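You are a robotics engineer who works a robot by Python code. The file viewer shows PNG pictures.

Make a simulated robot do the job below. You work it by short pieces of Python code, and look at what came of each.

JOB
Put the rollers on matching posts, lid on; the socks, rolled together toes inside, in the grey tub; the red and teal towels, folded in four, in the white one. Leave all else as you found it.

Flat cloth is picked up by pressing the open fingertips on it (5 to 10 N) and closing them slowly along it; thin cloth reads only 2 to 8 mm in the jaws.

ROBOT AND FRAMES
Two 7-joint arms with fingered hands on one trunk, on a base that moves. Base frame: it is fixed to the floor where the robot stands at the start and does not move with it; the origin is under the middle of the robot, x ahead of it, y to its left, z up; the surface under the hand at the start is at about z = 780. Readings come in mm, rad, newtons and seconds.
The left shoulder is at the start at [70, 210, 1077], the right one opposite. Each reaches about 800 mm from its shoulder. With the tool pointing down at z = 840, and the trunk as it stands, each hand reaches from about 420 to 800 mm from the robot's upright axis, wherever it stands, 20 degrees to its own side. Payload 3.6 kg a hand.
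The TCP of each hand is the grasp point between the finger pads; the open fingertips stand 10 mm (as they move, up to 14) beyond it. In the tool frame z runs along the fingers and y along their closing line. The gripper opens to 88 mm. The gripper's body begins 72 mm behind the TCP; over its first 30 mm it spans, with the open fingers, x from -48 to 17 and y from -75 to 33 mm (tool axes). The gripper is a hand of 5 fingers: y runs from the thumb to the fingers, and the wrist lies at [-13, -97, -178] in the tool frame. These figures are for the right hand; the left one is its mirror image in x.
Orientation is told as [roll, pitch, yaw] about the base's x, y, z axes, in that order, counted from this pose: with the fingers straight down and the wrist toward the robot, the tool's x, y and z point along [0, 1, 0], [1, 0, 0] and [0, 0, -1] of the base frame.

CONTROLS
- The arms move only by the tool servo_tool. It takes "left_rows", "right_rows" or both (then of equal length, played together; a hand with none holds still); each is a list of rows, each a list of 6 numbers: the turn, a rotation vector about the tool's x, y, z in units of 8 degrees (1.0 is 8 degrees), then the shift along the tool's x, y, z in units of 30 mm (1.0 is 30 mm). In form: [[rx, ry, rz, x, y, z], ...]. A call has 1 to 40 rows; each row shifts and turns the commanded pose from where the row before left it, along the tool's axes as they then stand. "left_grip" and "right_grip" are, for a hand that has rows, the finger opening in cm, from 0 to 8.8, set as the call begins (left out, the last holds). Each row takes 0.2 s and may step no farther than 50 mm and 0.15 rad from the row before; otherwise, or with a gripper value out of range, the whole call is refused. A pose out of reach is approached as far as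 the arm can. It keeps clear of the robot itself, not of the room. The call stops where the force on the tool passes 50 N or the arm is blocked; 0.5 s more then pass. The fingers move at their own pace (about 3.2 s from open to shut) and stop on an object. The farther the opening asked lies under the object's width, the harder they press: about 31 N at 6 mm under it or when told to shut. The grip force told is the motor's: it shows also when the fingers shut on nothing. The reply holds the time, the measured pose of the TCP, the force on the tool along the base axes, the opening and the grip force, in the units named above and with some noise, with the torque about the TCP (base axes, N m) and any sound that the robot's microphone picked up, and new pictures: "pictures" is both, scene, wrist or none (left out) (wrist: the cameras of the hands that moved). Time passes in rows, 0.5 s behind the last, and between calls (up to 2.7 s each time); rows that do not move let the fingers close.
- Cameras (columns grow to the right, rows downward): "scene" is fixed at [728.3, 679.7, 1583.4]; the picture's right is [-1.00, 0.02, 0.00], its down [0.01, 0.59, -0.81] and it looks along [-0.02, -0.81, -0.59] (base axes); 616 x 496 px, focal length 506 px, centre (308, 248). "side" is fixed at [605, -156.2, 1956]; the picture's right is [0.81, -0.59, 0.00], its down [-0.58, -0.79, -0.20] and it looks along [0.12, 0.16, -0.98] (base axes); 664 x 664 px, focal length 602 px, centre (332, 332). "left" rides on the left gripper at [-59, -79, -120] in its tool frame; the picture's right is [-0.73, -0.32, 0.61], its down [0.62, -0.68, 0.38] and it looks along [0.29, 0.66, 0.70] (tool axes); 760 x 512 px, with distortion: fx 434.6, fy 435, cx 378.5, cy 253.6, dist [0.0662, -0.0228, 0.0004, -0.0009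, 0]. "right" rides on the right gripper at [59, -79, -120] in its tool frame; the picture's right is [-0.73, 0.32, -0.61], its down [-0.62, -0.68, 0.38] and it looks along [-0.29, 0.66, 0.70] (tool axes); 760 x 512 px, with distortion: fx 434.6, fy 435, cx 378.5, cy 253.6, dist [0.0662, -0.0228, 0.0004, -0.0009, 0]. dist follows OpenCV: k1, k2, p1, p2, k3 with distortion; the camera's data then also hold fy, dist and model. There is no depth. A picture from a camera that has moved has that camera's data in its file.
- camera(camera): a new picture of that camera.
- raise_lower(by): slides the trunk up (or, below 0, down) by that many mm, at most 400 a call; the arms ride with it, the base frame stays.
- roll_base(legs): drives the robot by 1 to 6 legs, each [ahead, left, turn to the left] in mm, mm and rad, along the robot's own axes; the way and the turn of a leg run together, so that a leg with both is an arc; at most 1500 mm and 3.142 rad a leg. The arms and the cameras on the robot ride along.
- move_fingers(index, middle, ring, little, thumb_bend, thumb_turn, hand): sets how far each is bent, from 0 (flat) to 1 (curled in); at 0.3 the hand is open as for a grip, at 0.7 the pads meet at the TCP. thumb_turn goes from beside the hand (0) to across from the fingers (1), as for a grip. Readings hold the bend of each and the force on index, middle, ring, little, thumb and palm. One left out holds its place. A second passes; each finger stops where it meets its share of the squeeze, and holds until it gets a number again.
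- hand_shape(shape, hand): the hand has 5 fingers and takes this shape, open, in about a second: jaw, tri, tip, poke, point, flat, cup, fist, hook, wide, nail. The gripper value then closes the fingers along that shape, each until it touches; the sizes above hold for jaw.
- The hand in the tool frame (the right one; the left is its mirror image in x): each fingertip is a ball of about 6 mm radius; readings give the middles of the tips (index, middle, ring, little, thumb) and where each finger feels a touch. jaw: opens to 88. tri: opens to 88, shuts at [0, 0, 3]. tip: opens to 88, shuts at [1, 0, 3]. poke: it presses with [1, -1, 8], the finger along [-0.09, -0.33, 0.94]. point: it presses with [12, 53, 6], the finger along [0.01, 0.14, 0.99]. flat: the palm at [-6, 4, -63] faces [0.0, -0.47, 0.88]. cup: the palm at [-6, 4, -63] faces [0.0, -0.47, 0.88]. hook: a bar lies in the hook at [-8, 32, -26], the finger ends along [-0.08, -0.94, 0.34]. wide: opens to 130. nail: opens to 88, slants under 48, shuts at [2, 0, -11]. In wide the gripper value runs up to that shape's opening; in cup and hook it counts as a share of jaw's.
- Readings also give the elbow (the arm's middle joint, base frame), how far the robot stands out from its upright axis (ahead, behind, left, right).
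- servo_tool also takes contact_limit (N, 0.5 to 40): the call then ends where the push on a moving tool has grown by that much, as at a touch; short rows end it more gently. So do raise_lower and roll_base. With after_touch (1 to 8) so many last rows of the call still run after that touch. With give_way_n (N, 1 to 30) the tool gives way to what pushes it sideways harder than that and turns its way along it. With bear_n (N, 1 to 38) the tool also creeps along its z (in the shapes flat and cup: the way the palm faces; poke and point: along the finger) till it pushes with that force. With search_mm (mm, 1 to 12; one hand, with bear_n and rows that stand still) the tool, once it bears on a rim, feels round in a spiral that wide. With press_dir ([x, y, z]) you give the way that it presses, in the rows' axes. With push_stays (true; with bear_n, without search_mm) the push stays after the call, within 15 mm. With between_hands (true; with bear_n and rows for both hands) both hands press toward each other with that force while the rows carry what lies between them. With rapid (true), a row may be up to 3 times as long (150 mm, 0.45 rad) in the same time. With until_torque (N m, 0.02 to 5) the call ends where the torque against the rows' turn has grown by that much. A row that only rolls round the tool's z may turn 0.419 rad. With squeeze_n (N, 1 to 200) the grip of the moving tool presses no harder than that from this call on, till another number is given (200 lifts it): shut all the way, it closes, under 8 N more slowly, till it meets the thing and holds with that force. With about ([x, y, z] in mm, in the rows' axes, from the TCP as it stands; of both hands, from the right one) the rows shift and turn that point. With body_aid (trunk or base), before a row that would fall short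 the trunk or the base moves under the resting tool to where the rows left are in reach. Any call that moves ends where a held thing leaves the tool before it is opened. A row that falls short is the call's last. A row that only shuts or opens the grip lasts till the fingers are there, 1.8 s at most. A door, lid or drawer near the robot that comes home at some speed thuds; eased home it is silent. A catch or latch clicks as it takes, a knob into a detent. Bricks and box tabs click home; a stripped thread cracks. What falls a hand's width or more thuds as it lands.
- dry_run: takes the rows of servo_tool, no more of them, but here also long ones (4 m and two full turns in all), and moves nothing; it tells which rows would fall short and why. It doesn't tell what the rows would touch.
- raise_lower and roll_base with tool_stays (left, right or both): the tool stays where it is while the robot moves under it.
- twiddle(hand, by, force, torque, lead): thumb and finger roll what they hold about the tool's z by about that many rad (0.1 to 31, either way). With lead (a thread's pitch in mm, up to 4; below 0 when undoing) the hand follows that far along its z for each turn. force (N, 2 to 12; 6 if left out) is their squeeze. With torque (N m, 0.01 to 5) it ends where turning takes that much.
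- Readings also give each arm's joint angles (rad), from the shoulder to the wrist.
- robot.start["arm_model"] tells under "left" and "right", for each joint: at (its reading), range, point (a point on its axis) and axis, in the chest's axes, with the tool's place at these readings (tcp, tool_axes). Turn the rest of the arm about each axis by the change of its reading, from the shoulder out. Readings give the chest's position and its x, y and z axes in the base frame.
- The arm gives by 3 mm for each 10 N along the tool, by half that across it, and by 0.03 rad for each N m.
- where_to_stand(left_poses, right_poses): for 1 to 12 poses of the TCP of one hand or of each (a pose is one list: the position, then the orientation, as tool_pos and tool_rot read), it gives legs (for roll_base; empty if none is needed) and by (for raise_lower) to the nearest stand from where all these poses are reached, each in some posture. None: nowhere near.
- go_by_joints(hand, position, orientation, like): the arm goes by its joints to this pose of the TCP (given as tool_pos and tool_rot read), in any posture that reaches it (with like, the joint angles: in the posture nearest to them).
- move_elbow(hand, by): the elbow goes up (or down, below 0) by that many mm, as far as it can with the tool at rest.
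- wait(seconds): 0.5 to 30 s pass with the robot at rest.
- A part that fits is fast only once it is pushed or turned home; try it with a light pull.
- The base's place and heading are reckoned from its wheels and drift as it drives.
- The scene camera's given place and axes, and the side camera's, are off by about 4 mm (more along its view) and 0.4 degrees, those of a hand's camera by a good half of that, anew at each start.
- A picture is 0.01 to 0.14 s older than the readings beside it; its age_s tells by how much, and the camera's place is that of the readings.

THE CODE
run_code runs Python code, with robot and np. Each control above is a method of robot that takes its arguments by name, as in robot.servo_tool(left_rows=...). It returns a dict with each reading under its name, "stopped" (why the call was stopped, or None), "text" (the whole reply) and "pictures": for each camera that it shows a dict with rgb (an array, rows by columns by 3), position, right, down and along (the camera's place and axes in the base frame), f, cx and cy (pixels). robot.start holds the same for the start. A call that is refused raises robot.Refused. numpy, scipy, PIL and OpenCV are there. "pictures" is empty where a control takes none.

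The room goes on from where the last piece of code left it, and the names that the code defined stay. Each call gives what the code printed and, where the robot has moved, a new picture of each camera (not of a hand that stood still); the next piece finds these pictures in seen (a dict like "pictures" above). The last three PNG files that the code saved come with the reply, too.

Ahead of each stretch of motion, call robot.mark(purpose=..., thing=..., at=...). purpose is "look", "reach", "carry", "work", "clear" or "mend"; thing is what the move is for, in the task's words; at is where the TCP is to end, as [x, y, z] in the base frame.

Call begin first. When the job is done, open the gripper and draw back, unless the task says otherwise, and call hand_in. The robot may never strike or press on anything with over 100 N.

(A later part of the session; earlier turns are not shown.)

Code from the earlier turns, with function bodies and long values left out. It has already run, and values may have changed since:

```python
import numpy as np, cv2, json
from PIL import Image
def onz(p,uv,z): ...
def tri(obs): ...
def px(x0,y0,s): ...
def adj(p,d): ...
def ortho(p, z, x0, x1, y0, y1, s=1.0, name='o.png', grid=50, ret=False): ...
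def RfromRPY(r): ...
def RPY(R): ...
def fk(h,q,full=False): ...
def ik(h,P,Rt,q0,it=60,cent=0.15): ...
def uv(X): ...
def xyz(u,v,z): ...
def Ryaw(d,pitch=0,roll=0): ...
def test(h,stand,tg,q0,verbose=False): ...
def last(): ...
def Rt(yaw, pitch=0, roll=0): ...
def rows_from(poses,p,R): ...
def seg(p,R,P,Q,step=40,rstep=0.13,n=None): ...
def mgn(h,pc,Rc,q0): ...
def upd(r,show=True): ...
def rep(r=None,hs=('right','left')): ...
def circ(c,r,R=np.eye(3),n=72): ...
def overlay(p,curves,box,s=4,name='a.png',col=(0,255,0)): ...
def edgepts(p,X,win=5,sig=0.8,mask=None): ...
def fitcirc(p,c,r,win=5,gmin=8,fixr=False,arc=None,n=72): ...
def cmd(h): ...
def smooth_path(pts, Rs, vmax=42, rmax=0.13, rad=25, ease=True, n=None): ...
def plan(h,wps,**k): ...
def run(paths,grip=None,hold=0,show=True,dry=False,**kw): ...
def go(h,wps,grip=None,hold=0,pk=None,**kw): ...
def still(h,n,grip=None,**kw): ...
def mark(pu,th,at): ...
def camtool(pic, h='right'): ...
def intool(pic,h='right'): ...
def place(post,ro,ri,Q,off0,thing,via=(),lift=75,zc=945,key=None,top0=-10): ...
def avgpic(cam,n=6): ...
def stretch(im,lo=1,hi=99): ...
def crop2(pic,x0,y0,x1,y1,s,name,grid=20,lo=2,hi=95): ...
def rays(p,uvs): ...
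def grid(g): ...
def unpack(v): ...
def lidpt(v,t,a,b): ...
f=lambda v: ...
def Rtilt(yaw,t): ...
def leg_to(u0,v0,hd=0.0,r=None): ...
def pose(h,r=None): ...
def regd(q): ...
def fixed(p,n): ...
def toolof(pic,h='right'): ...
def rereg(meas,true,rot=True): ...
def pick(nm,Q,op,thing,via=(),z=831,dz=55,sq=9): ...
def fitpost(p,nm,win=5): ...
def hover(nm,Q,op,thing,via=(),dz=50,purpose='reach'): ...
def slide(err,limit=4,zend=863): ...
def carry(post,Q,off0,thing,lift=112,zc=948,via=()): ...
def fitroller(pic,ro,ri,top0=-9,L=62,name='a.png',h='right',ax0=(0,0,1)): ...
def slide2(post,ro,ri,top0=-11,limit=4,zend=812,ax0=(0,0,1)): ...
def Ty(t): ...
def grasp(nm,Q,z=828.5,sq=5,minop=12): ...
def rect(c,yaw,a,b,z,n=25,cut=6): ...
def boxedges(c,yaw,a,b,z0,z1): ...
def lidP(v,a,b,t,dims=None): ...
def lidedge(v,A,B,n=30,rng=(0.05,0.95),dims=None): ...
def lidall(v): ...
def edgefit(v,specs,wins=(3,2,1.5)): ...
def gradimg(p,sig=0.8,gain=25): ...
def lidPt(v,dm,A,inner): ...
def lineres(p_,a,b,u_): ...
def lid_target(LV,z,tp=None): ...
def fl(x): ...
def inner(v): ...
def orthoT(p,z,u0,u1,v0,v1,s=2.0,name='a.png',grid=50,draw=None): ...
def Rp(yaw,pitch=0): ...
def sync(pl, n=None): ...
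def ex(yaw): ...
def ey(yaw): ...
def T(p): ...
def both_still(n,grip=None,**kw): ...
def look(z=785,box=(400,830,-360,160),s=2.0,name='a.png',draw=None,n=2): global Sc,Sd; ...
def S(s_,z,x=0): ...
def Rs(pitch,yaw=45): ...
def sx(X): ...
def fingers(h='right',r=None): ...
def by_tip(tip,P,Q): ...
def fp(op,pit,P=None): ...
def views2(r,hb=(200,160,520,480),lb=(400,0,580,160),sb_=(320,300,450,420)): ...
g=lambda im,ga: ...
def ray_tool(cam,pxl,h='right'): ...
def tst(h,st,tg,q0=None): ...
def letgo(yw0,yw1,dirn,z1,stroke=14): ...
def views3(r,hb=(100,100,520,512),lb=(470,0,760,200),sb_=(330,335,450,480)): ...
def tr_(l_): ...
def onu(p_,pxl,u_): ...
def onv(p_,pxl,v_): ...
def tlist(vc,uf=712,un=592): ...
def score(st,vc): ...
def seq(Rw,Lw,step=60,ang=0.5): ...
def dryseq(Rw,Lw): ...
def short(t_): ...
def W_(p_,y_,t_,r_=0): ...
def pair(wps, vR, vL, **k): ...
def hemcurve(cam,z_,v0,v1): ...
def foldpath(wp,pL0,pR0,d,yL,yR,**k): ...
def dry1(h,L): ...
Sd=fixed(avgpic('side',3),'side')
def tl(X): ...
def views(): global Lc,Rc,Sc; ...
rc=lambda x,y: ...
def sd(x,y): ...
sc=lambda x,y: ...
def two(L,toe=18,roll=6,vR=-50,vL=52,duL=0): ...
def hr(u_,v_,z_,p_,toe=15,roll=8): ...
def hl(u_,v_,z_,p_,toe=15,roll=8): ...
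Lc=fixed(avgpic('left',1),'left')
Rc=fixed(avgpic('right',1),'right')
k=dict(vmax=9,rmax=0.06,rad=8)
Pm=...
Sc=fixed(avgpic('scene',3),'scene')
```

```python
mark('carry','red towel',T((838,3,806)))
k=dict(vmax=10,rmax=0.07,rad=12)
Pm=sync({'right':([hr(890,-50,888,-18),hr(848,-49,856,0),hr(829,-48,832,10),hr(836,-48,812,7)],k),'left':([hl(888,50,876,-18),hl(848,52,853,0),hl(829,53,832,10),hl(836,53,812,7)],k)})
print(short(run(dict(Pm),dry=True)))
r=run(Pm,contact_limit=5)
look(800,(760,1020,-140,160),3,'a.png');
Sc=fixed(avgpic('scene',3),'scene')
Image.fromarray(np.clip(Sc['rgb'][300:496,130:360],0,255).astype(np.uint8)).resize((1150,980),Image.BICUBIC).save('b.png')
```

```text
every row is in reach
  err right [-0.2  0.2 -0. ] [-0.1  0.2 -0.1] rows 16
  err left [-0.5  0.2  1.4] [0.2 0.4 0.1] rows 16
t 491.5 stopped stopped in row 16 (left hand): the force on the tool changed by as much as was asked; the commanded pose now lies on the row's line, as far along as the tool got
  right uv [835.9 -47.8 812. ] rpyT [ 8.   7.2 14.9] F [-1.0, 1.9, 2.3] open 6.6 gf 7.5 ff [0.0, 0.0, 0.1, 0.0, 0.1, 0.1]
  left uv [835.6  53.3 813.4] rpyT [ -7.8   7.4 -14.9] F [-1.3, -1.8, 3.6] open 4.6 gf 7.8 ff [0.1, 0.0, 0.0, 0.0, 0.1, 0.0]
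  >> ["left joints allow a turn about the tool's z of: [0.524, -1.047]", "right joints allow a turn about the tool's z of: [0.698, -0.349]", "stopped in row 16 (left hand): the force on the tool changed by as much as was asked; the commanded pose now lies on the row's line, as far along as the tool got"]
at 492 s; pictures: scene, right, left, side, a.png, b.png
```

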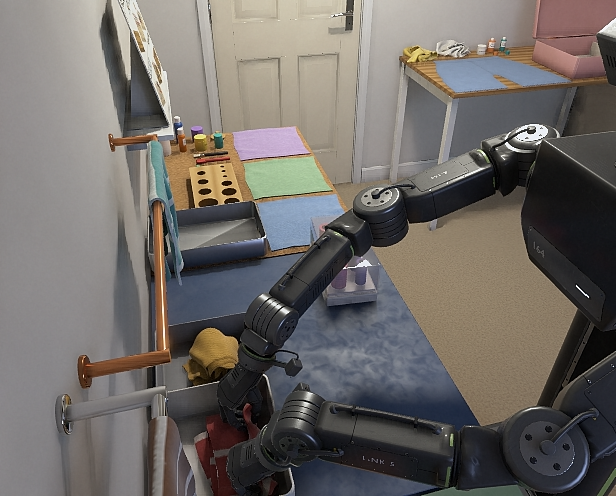

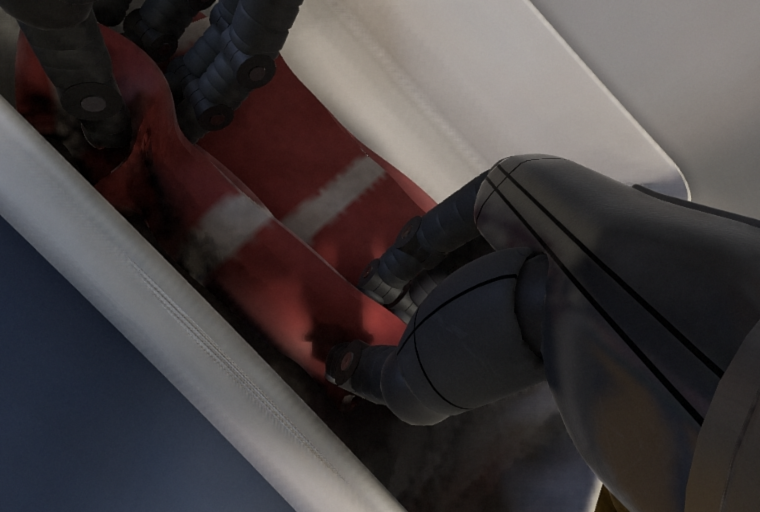

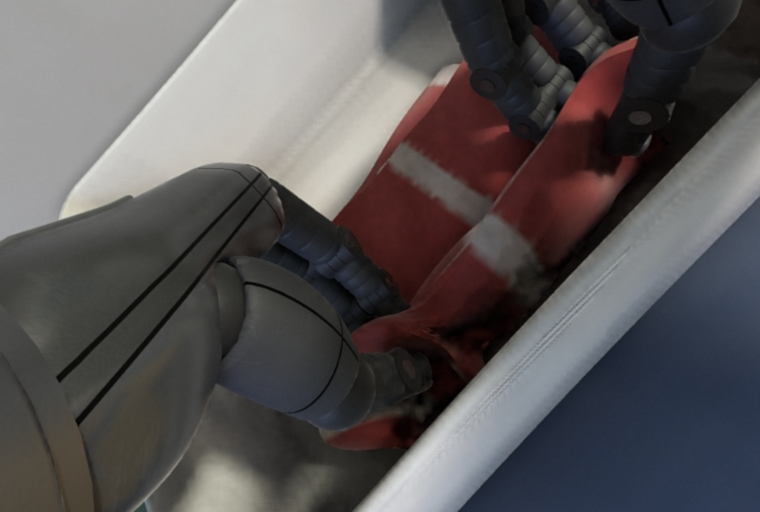

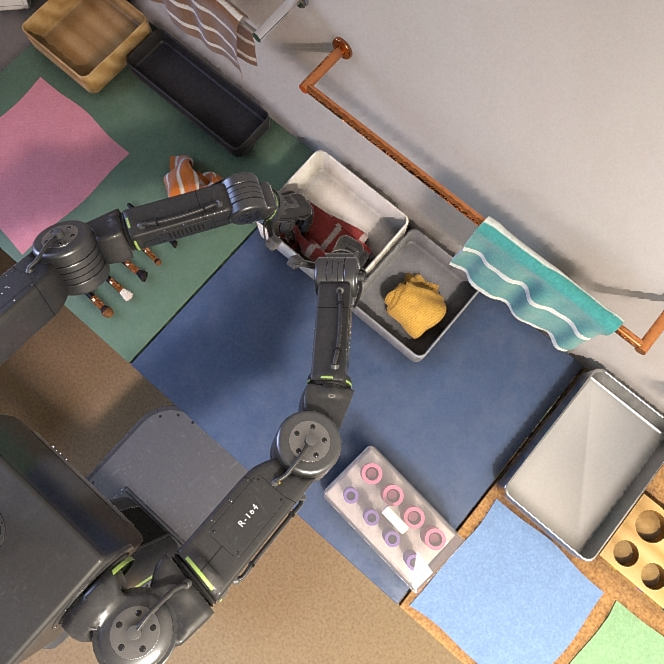

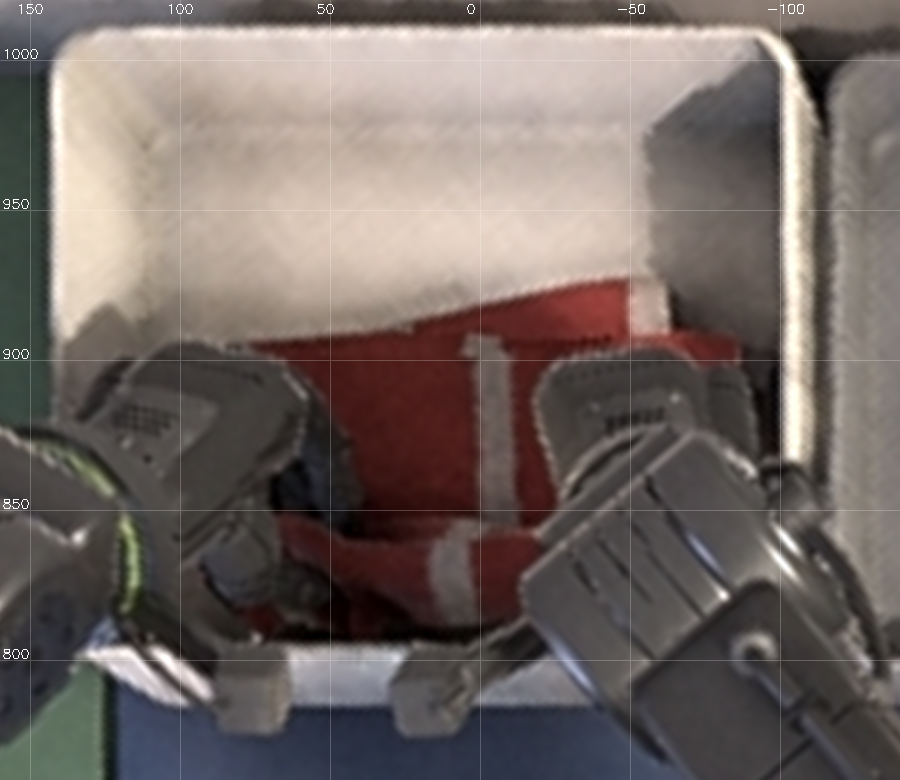

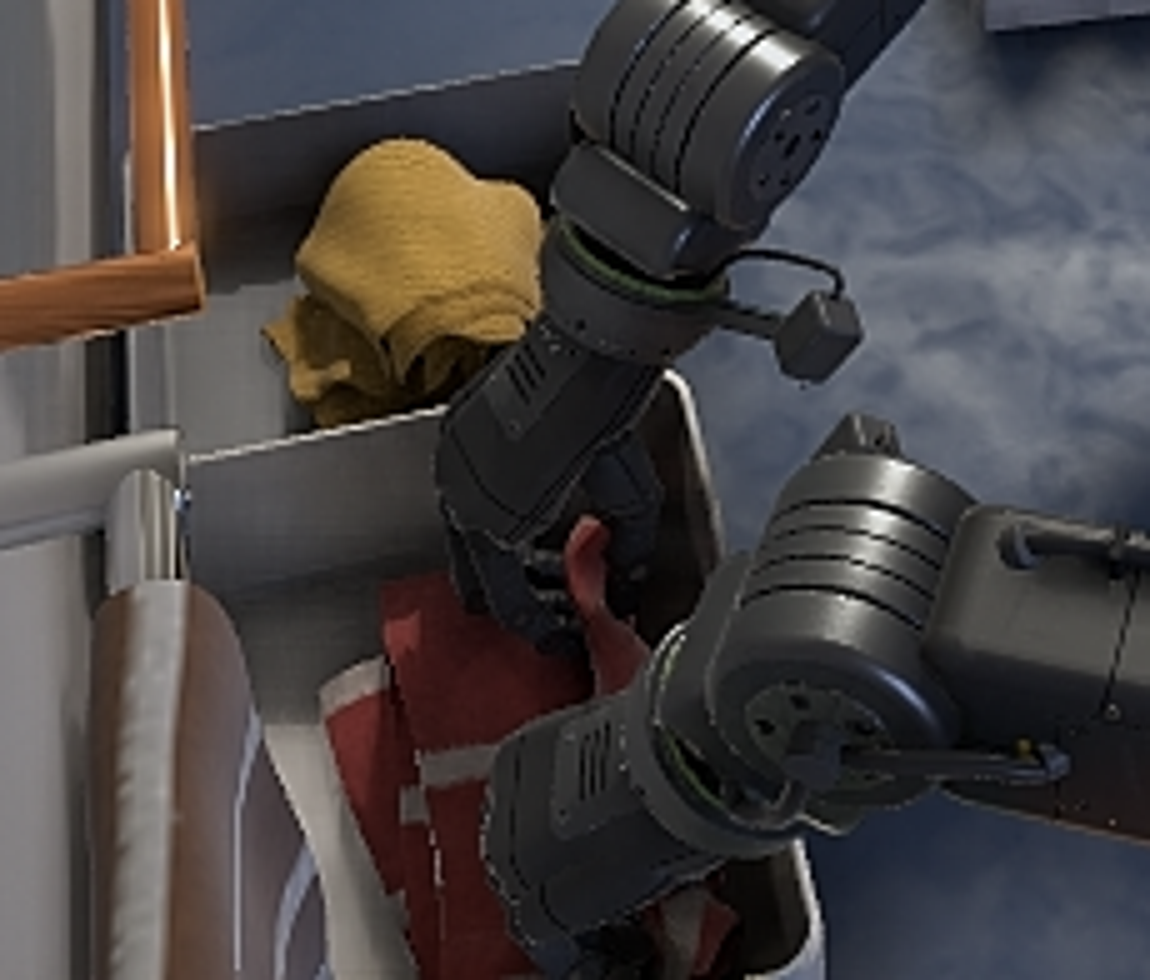

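```python
mark('carry','red towel',T((878,3,812)))
k=dict(vmax=8,rmax=0.05,rad=12)
r=run(sync({'right':([hr(876,-48,811,-2)],k),'left':([hl(882,52,812.5,-2)],k)}),contact_limit=14)
mark('clear','red towel',T((850,3,960)))
k=dict(vmax=22,rmax=0.08,rad=20)
Pm=sync({'right':([hr(866,-49,842,0),hr(845,-70,930,0),hr(800,-130,1000,-3,10,3)],k),'left':([hl(872,53,843,0),hl(850,70,930,0),hl(800,110,1000,-3,10,3)],k)})
for h in Pm: Pm[h]=[cmd(h)]*3+Pm[h]
r=run(Pm,grip=30)
look(800,(760,1020,-140,160),3,'a.png');
Sc=fixed(avgpic('scene',3),'scene')
Image.fromarray(np.clip(Sc['rgb'][300:496,130:360],0,255).astype(np.uint8)).resize((1150,980),Image.BICUBIC).save('b.png')
```

```text
err right [ 0.7 -0.  -0.6] [0.  0.1 0. ] rows 8
  err left [-0.1  0.1  0.3] [-0.2  0.2 -0. ] rows 8
t 494.2 stopped None
  right uv [876.6 -48.2 810.4] rpyT [ 8.1 -1.9 15. ] F [-1.0, 0.6, 2.1] open 6.9 gf 7.2 ff [0.0, 0.0, 0.0, 0.0, 0.0, 0.0]
  left uv [881.9  52.2 812.8] rpyT [ -8.2  -1.8 -15. ] F [-1.9, -0.6, 3.1] open 5.0 gf 7.4 ff [0.0, 0.1, 0.1, 0.1, 0.0, 0.0]
  >> ["left joints allow a turn about the tool's z of: [0.175, -0.698]", "right joints allow a turn about the tool's z of: [0.524, 0.0]"]
  err right [ 0.4 -0.6 -1.1] [ 0.3 -0.1  0.2] rows 15
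  err left [-0.2  0.4 -1.3] [ 0.   0.  -0.2] rows 15
t 498.8 stopped None
  right uv [ 800.3 -130.7  998.9] rpyT [ 3.2 -3.2 10.2] F [-0.1, 0.3, -0.1] open 29.4 gf 0.1 ff [0.1, 0.1, 0.0, 0.0, 0.1, 0.0]
  left uv [799.9 110.4 998.7] rpyT [ -3.   -3.  -10.2] F [-0.9, -0.4, -1.0] open 31.0 gf 0.1 ff [0.1, 0.0, 0.1, 0.1, 0.0, 0.0]
  >> ["left joints allow a turn about the tool's z of: [1.396, -1.571]", "right joints allow a turn about the tool's z of: [1.396, -1.571]"]
at 499 s; pictures: scene, right, left, side, a.png, b.png
```

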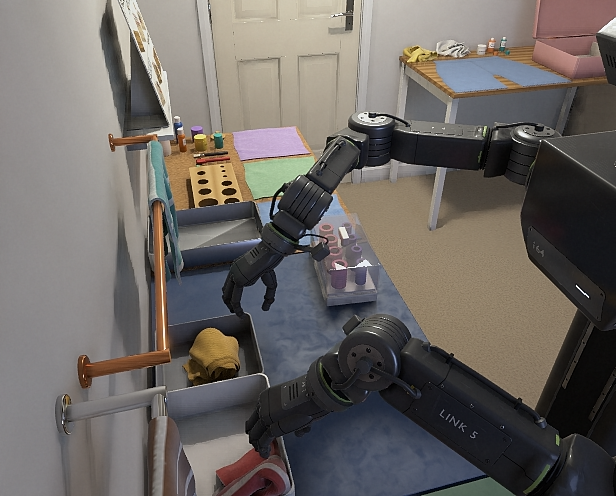

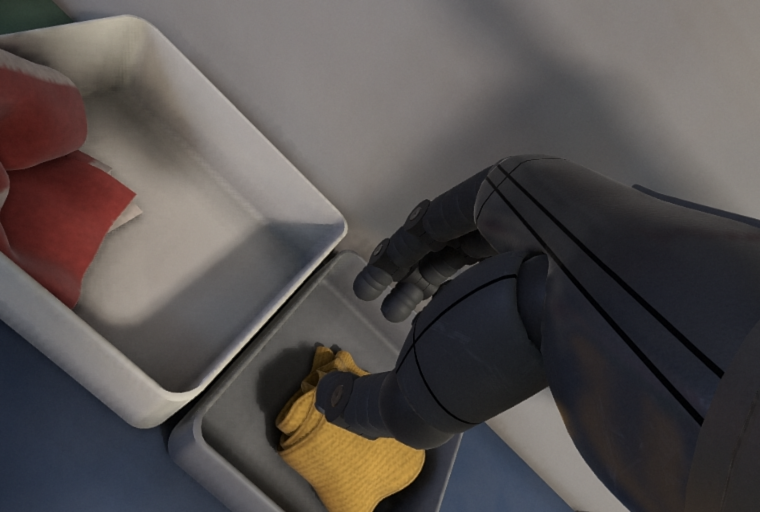

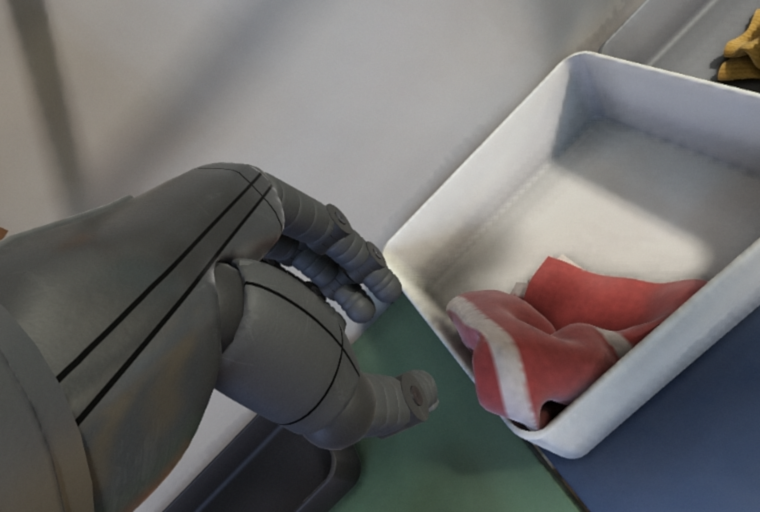

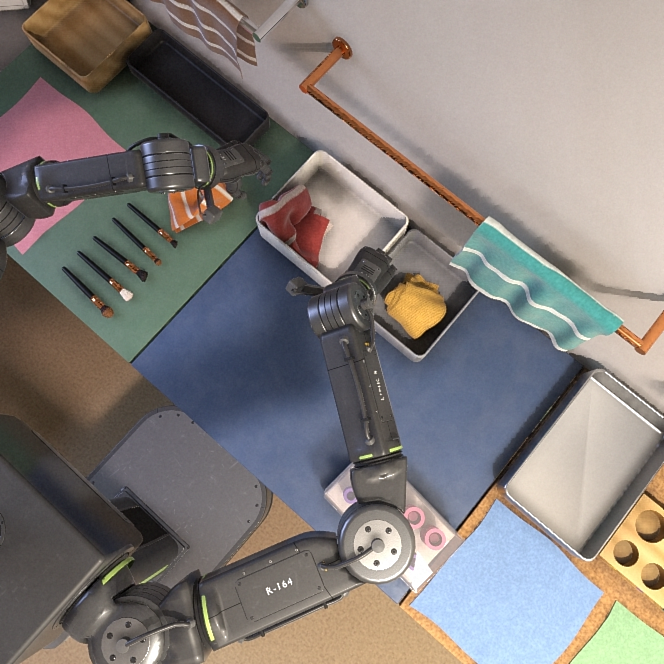

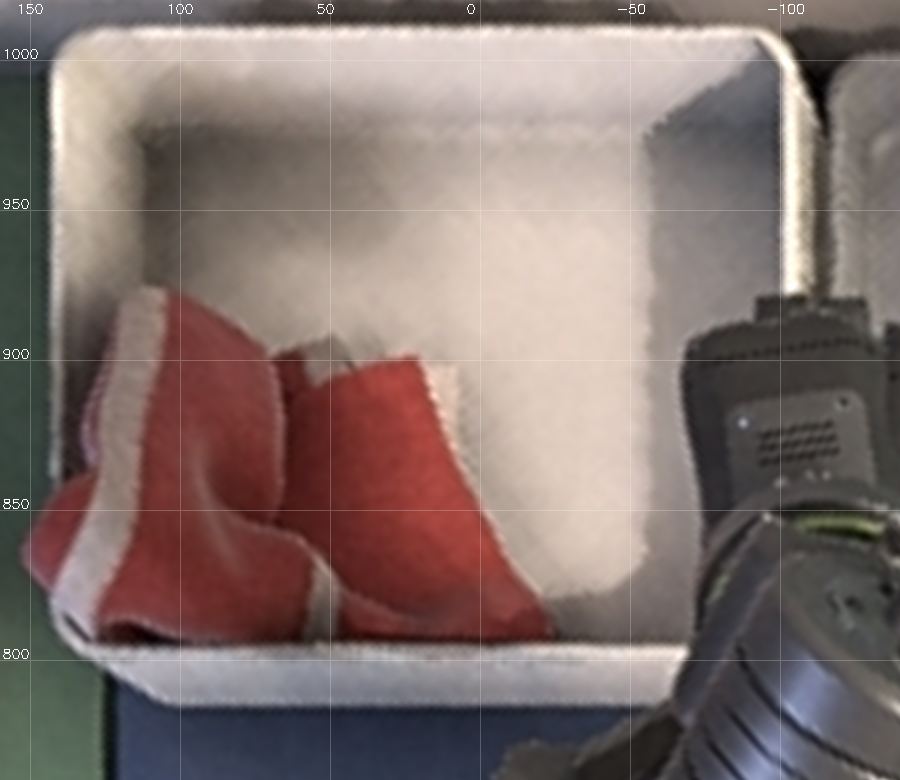

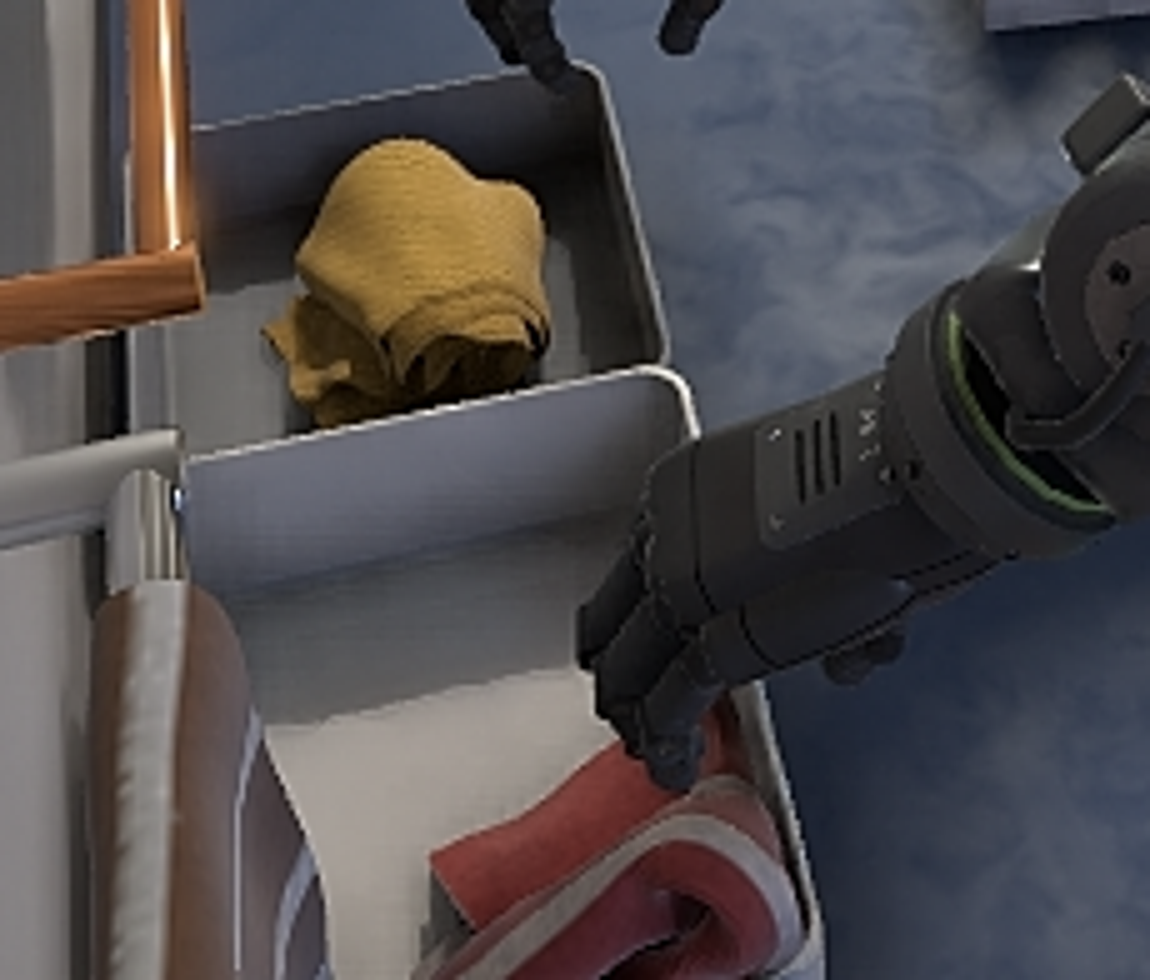

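```python
mark('mend','red towel (draw it flat)',T((868,26,806)))
Pp=plan('right',[W_((850,5,940),20,-8),W_((868,24,870),24,-10),W_((868,25,824),24,-10)],vmax=28,rad=30)
print(short(run({'right':Pp+[W_((868,25,806),24,-10),W_((876,-20,806),14,-10),W_((880,-58,806),4,-12,-6)]},dry=True)))
r=run({'right':Pp},grip=24)
r=go('right',[W_((868,25,796),24,-10)],pk=dict(vmax=4,ease=False),contact_limit=3.5)
print([uv(x).round(0).tolist() for x in fingers('right')])
look(800,(760,1020,-140,160),3,'a.png');
Lc=fixed(avgpic('left',1),'left'); Image.fromarray(np.clip(Lc['rgb'][150:512,380:760],0,255).astype(np.uint8)).resize((1140,1086),Image.BICUBIC).save('b.png')
```

```text
every row is in reach
  err right [ 0.9  0.4 -1.6] [-0.3  0.2  0.1] rows 11
t 502.0 stopped None
  right uv [868.9  25.2 822.4] rpyT [-0.1 -9.7 24.2] F [-0.2, 0.0, 0.9] open 25.7 gf 0.0 ff [0.0, 0.0, 0.0, 0.1, 0.0, 0.0]
  >> ["right joints allow a turn about the tool's z of: [0.524, 0.0]"]
  err right [1.2 0.8 7.6] [-0.3  0.2  0.1] rows 8
t 504.2 stopped stopped in row 8 (right hand): the force on the tool changed by as much as was asked; the commanded pose now lies on the row's line, as far along as the tool got
  right uv [869.3  25.5 803.6] rpyT [-0.1 -9.7 24.2] F [-0.8, -0.3, 3.6] open 24.8 gf 0.0 ff [0.0, 0.1, 0.1, 0.1, 0.0, 0.0]
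  >> ["right joints allow a turn about the tool's z of: [0.524, 0.0]", "stopped in row 8 (right hand): the force on the tool changed by as much as was asked; the commanded pose now lies on the row's line, as far along as the tool got"]
[[884.0, 38.0, 803.0], [890.0, 25.0, 804.0], [896.0, 12.0, 806.0], [901.0, 1.0, 817.0], [853.0, 18.0, 799.0]]
at 504 s; pictures: scene, right, side, a.png, b.png
```

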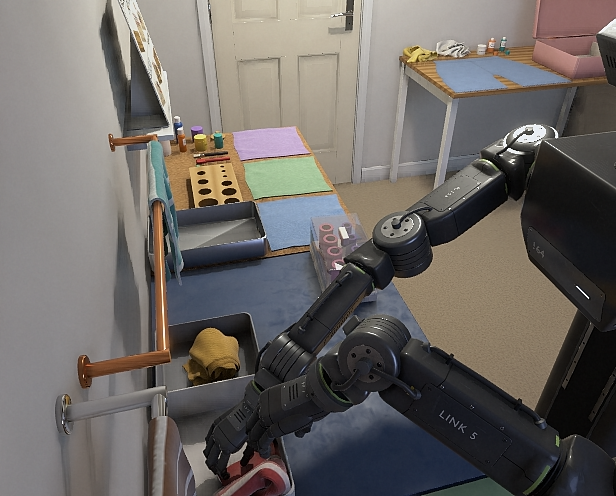

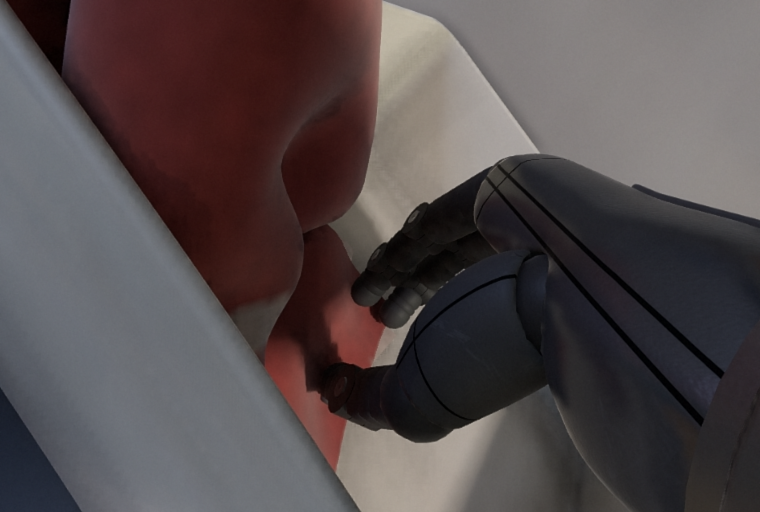

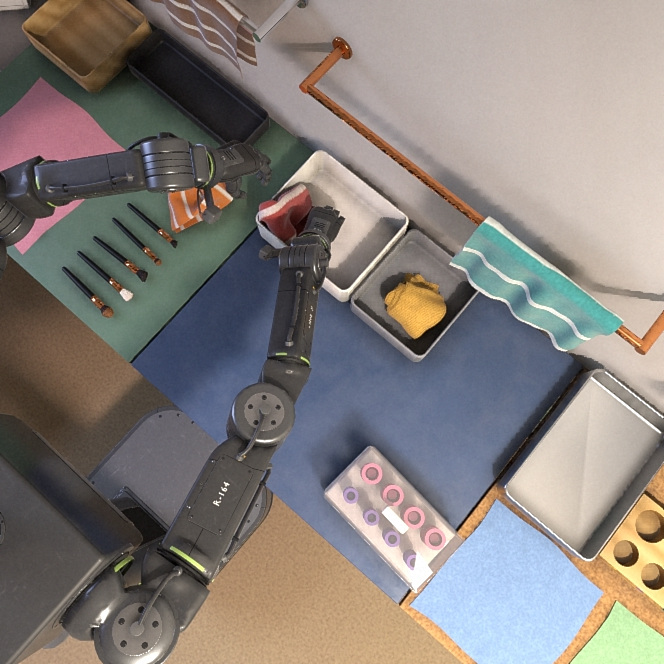

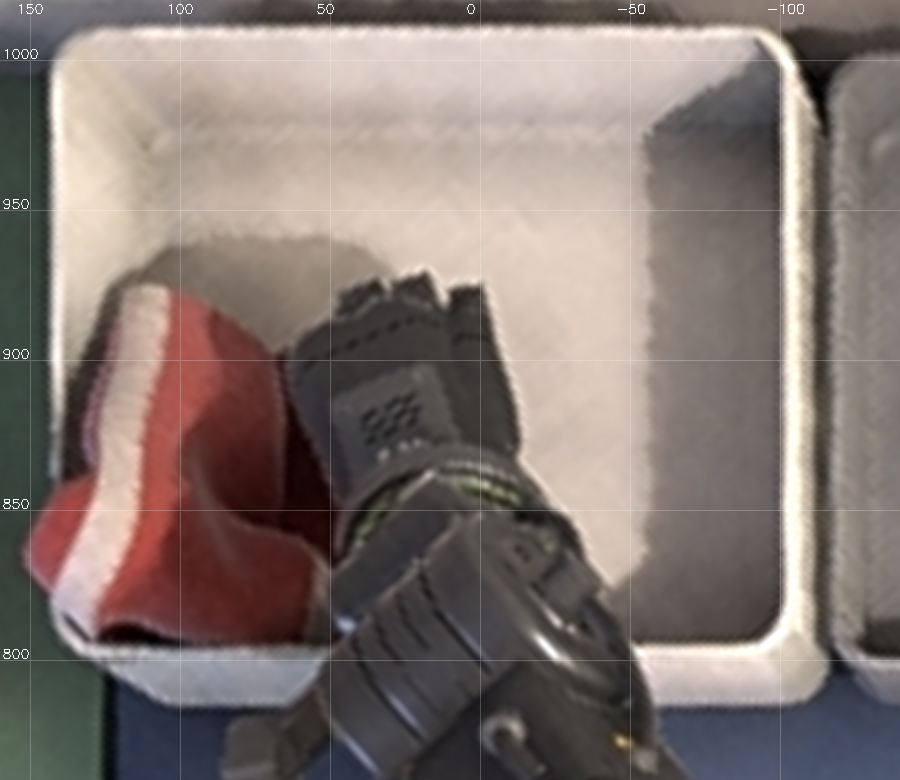

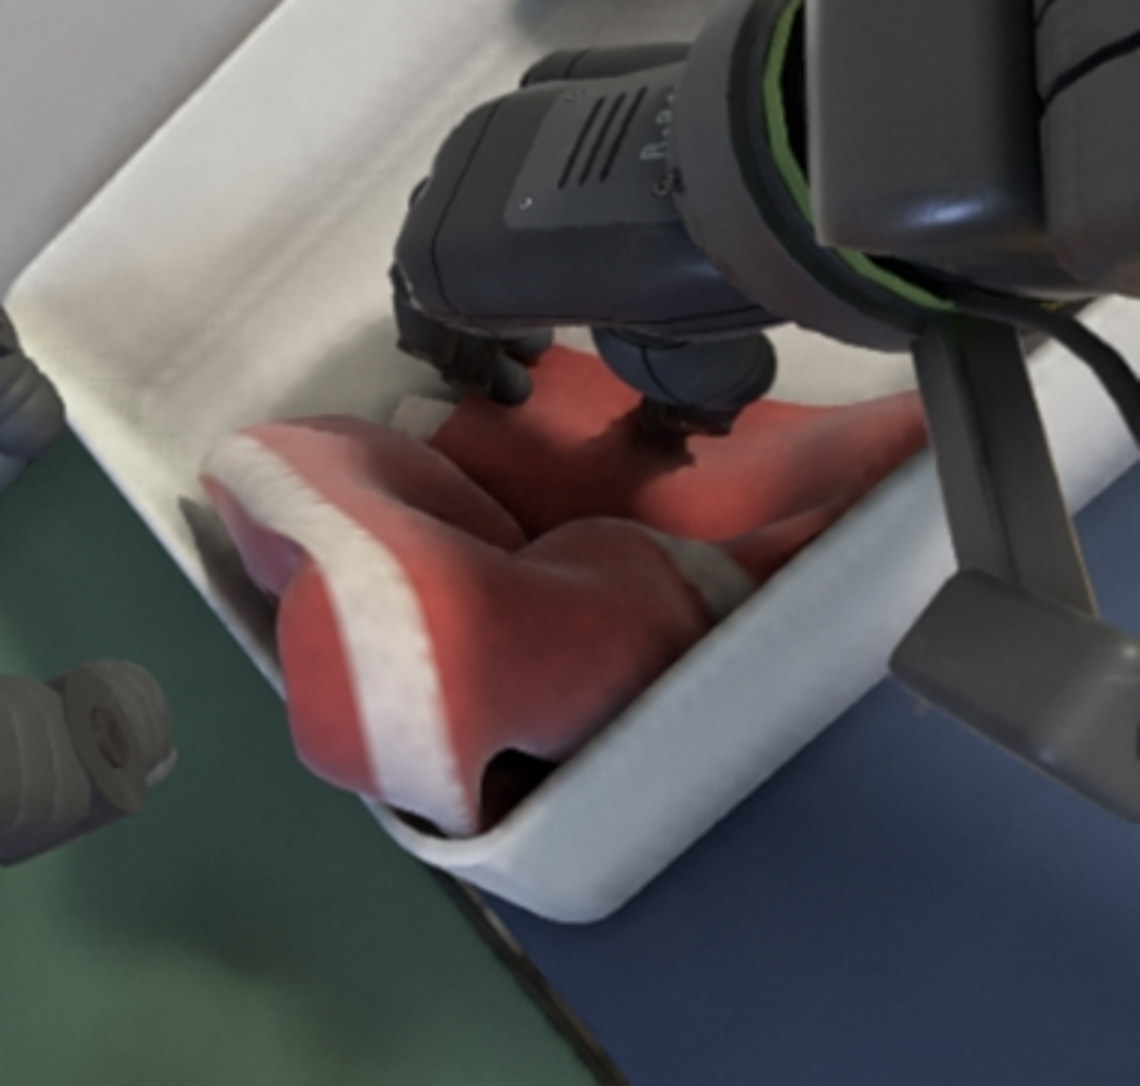

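```python
mark('mend','red towel (draw it flat)',T((880,-58,803)))
Pp=plan('right',[W_((873,0,802.5),18,-5),W_((880,-58,802.5),3,-7,-5)],vmax=9,rad=20)
print(short(run({'right':Pp},dry=True)))
r=run({'right':Pp},contact_limit=14)
print([uv(x).round(0).tolist() for x in fingers('right')])
look(800,(760,1020,-140,160),3,'a.png');
Lc=fixed(avgpic('left',1),'left'); Image.fromarray(np.clip(Lc['rgb'][100:482,380:760],0,255).astype(np.uint8)).resize((1140,1146),Image.BICUBIC).save('b.png')
```

```text
every row is in reach
  err right [-1.5 -0.5  0.2] [ 0.2 -0.2  0.1] rows 11
t 508.2 stopped None
  right uv [878.4 -58.1 802.7] rpyT [-4.8 -7.2  3.1] F [-1.4, 1.3, 3.6] open 24.8 gf 0.1 ff [0.0, 0.0, 0.0, 0.1, 0.0, 0.1]
  >> ["right joints allow a turn about the tool's z of: [0.349, -0.349]"]
[[896.0, -52.0, 801.0], [897.0, -66.0, 803.0], [898.0, -81.0, 806.0], [899.0, -91.0, 818.0], [860.0, -59.0, 797.0]]
at 508 s; pictures: scene, right, side, a.png, b.png
```

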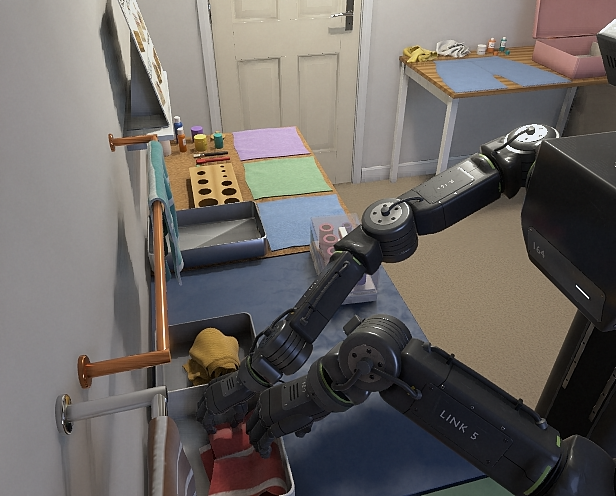

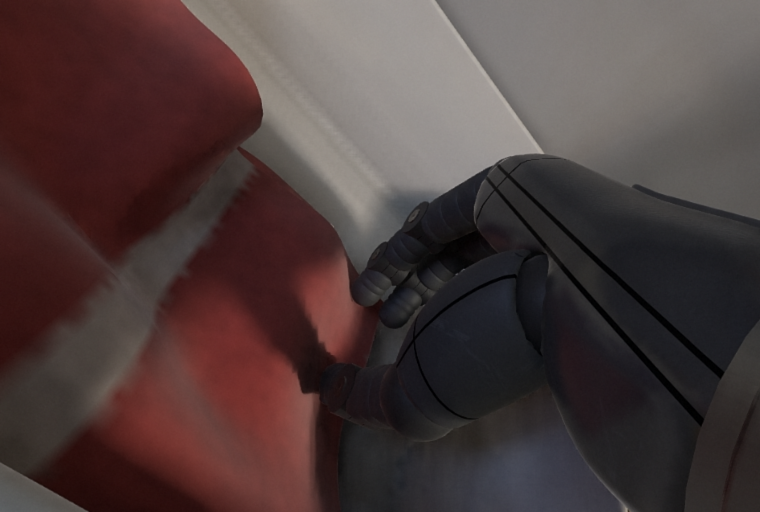

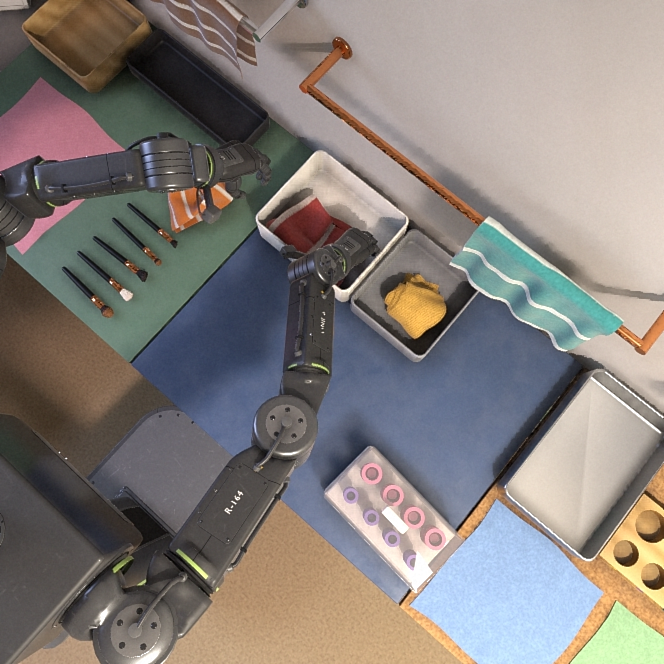

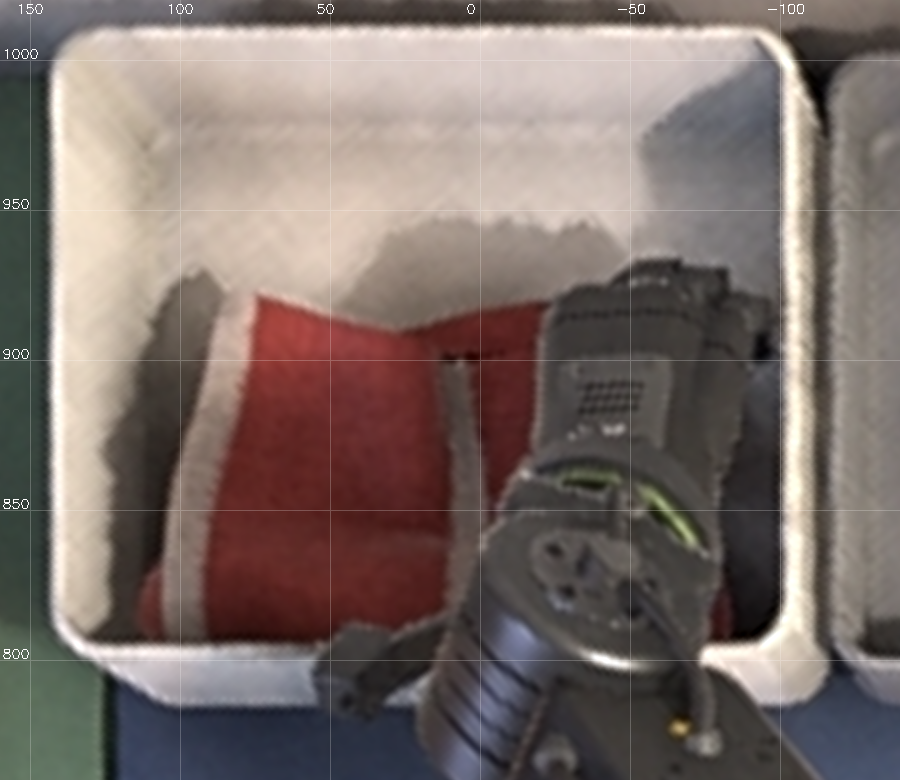

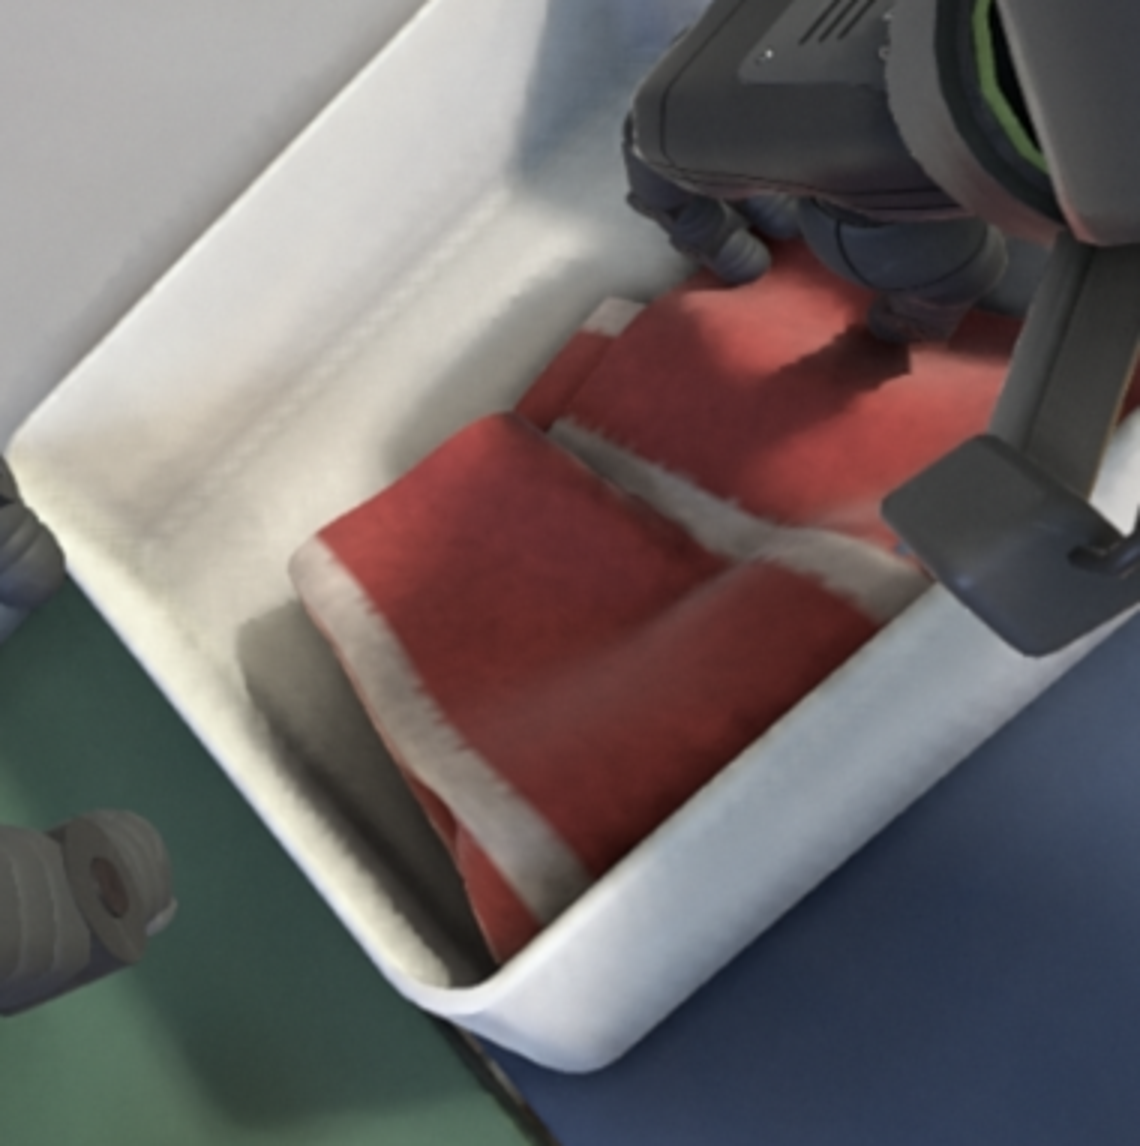

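```python
mark('mend','red towel (slide off the near wall)',T((868,62,806)))
Pp=plan('left',[hl(850,75,930,-5,15,4),hl(866,60,870,-7,15,3),hl(866,60,822,-7,15,3)],vmax=26,rad=25)
print(short(run({'left':Pp},dry=True)))
print(short(run({'left':[hl(866,60,850,-7,15,3),hl(866,60,806,-7,15,3),hl(900,58,806,-14,15,3)],'right':[cmd('right'),cmd('right'),hr(910,-55,804,-16,8,0)]},dry=True)))
r=run({'left':Pp},grip=24,contact_limit=None) if False else run({'left':Pp},grip=24)
r=go('left',[hl(866,60,798,-7,15,3)],pk=dict(vmax=4,ease=False),contact_limit=3.5)
print([uv(x).round(0).tolist() for x in fingers('left')]); rep(r,('right',))
```

```text
every row is in reach
every row is in reach
  err left [-0.5 -0.  -1.1] [ 0.   0.3 -0.4] rows 10
t 510.7 stopped None
  left uv [865.5  60.1 820.9] rpyT [ -3.   -6.7 -15.4] F [-0.4, 0.1, 0.8] open 24.8 gf 0.1 ff [0.1, 0.0, 0.0, 0.0, 0.0, 0.0]
  >> ["left joints allow a turn about the tool's z of: [0.698, -0.349]"]
  err left [-0.1 -0.1 15.4] [ 0.   0.3 -0.4] rows 7
t 512.2 stopped stopped in row 5 (left hand): the force on the tool changed by as much as was asked; the commanded pose now lies on the row's line, as far along as the tool got
  left uv [865.8  59.9 813.4] rpyT [ -3.   -6.7 -15.4] F [0.0, -0.3, 2.4] open 23.8 gf 0.0 ff [0.0, 0.1, 0.0, 0.0, 0.0, 0.0]
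  >> ["left joints allow a turn about the tool's z of: [0.349, -0.349]", "stopped in row 5 (left hand): the force on the tool changed by as much as was asked; the commanded pose now lies on the row's line, as far along as the tool got"]
[[882.0, 50.0, 812.0], [886.0, 63.0, 811.0], [890.0, 77.0, 815.0], [893.0, 89.0, 825.0], [849.0, 65.0, 810.0]]
t 512.2 stopped stopped in row 5 (left hand): the force on the tool changed by as much as was asked; the commanded pose now lies on the row's line, as far along as the tool got
  right uv [879.  -59.1 803.1] rpyT [-4.9 -7.2  3.1] F [-1.0, 0.2, 2.3] open 26.4 gf 0.1 ff [0.1, 0.0, 0.0, 0.0, 0.1, 0.1]
at 512 s; pictures: scene, left, side
```

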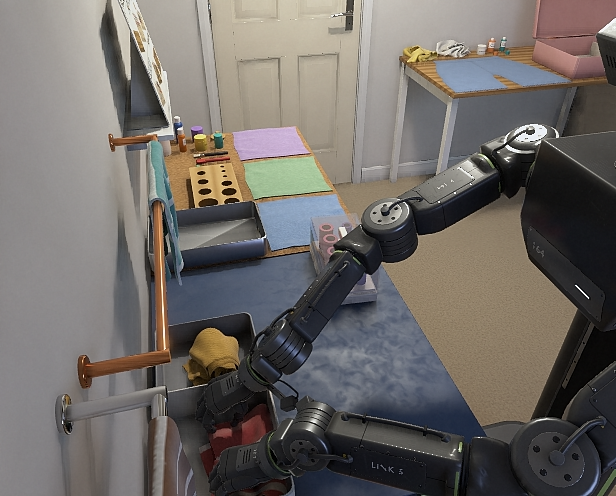

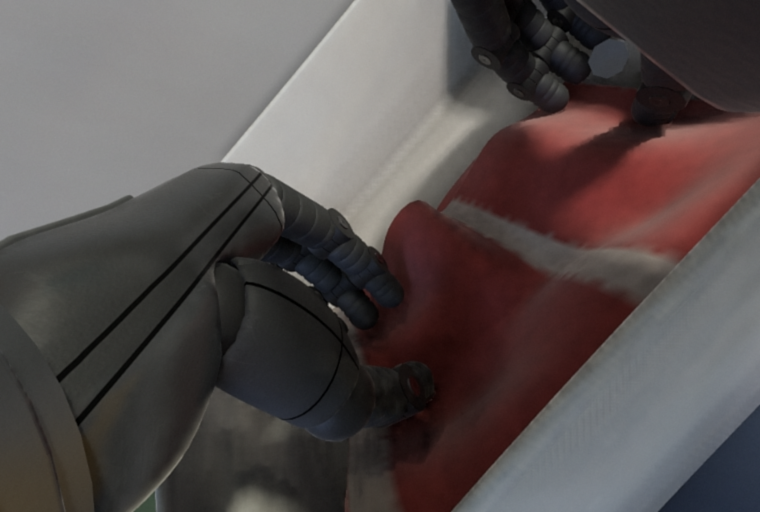

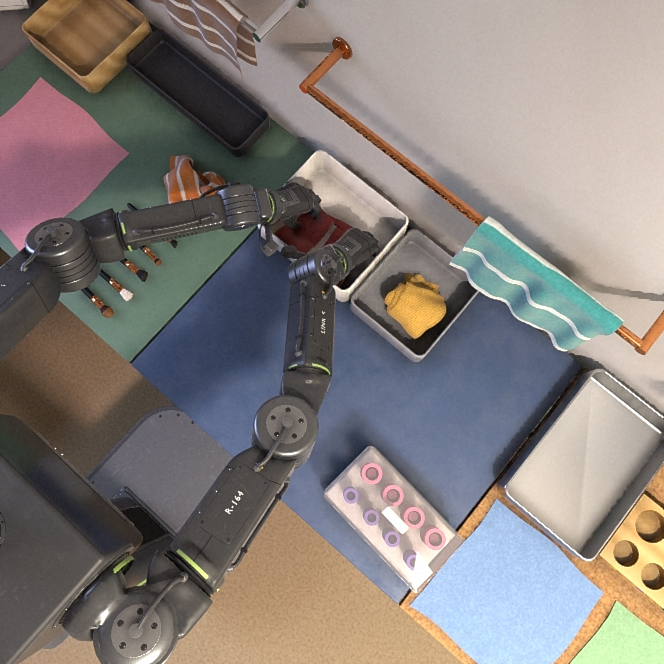

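```python
k=dict(vmax=7,rmax=0.05)
Pm=sync({'right':([hr(915,-57,803.5,-16,8,0)],k),'left':([hl(905,60,812,-13,15,3)],k)})
print(short(run(dict(Pm),dry=True)))
r=run(Pm,contact_limit=14)
k=dict(vmax=16,rmax=0.07,rad=15)
Pm=sync({'right':([hr(912,-55,842,-12,10,2),hr(850,-55,862,4,15,6)],k),'left':([hl(903,58,850,-10,15,3),hl(852,58,866,4,15,6)],k)})
print(short(run(dict(Pm),dry=True)))
r=run(Pm,grip=42)
look(800,(760,1020,-140,160),3,'a.png');
Sc=fixed(avgpic('scene',3),'scene')
Image.fromarray(np.clip(Sc['rgb'][300:496,130:360],0,255).astype(np.uint8)).resize((1150,980),Image.BICUBIC).save('b.png')
```

```text
every row is in reach
  err right [-0.3 -1.   0.3] [ 0.2 -0.2 -0.2] rows 7
  err left [-0.5  0.5 -0.3] [-0.3 -0.1  0.2] rows 7
t 514.8 stopped None
  right uv [914.5 -57.9 803.8] rpyT [  0.1 -16.2   7.8] F [-1.8, -0.5, 3.1] open 14.5 gf 1.2 ff [0.0, 0.1, 0.0, 0.1, 0.1, 0.0]
  left uv [904.6  60.6 811.7] rpyT [ -3.3 -13.1 -14.7] F [-1.7, -0.7, 2.8] open 23.1 gf 3.6 ff [0.0, 0.0, 0.0, 0.0, 0.0, 0.1]
  >> ["left joints allow a turn about the tool's z of: [0.0, -0.873]", "right joints allow a turn about the tool's z of: [0.175, 0.0]"]
every row is in reach
  err right [-1.1 -1.6  0.3] [ 0.5 -0.2  0. ] rows 8
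  err left [-1.  0. -1.] [-0.1 -0.2  0.1] rows 8
t 517.4 stopped None
  right uv [848.6 -56.3 862.3] rpyT [ 6.3  3.6 15. ] F [0.3, 0.2, -0.1] open 41.6 gf 0.0 ff [0.0, 0.0, 0.0, 0.0, 0.0, 0.0]
  left uv [851.1  58.2 865. ] rpyT [ -6.1   3.8 -14.9] F [-0.3, 0.0, -0.1] open 41.9 gf 0.1 ff [0.0, 0.0, 0.0, 0.0, 0.0, 0.1]
  >> ["left joints allow a turn about the tool's z of: [0.698, -1.047]", "right joints allow a turn about the tool's z of: [0.873, -0.524]"]
at 517 s; pictures: scene, right, left, side, a.png, b.png
```

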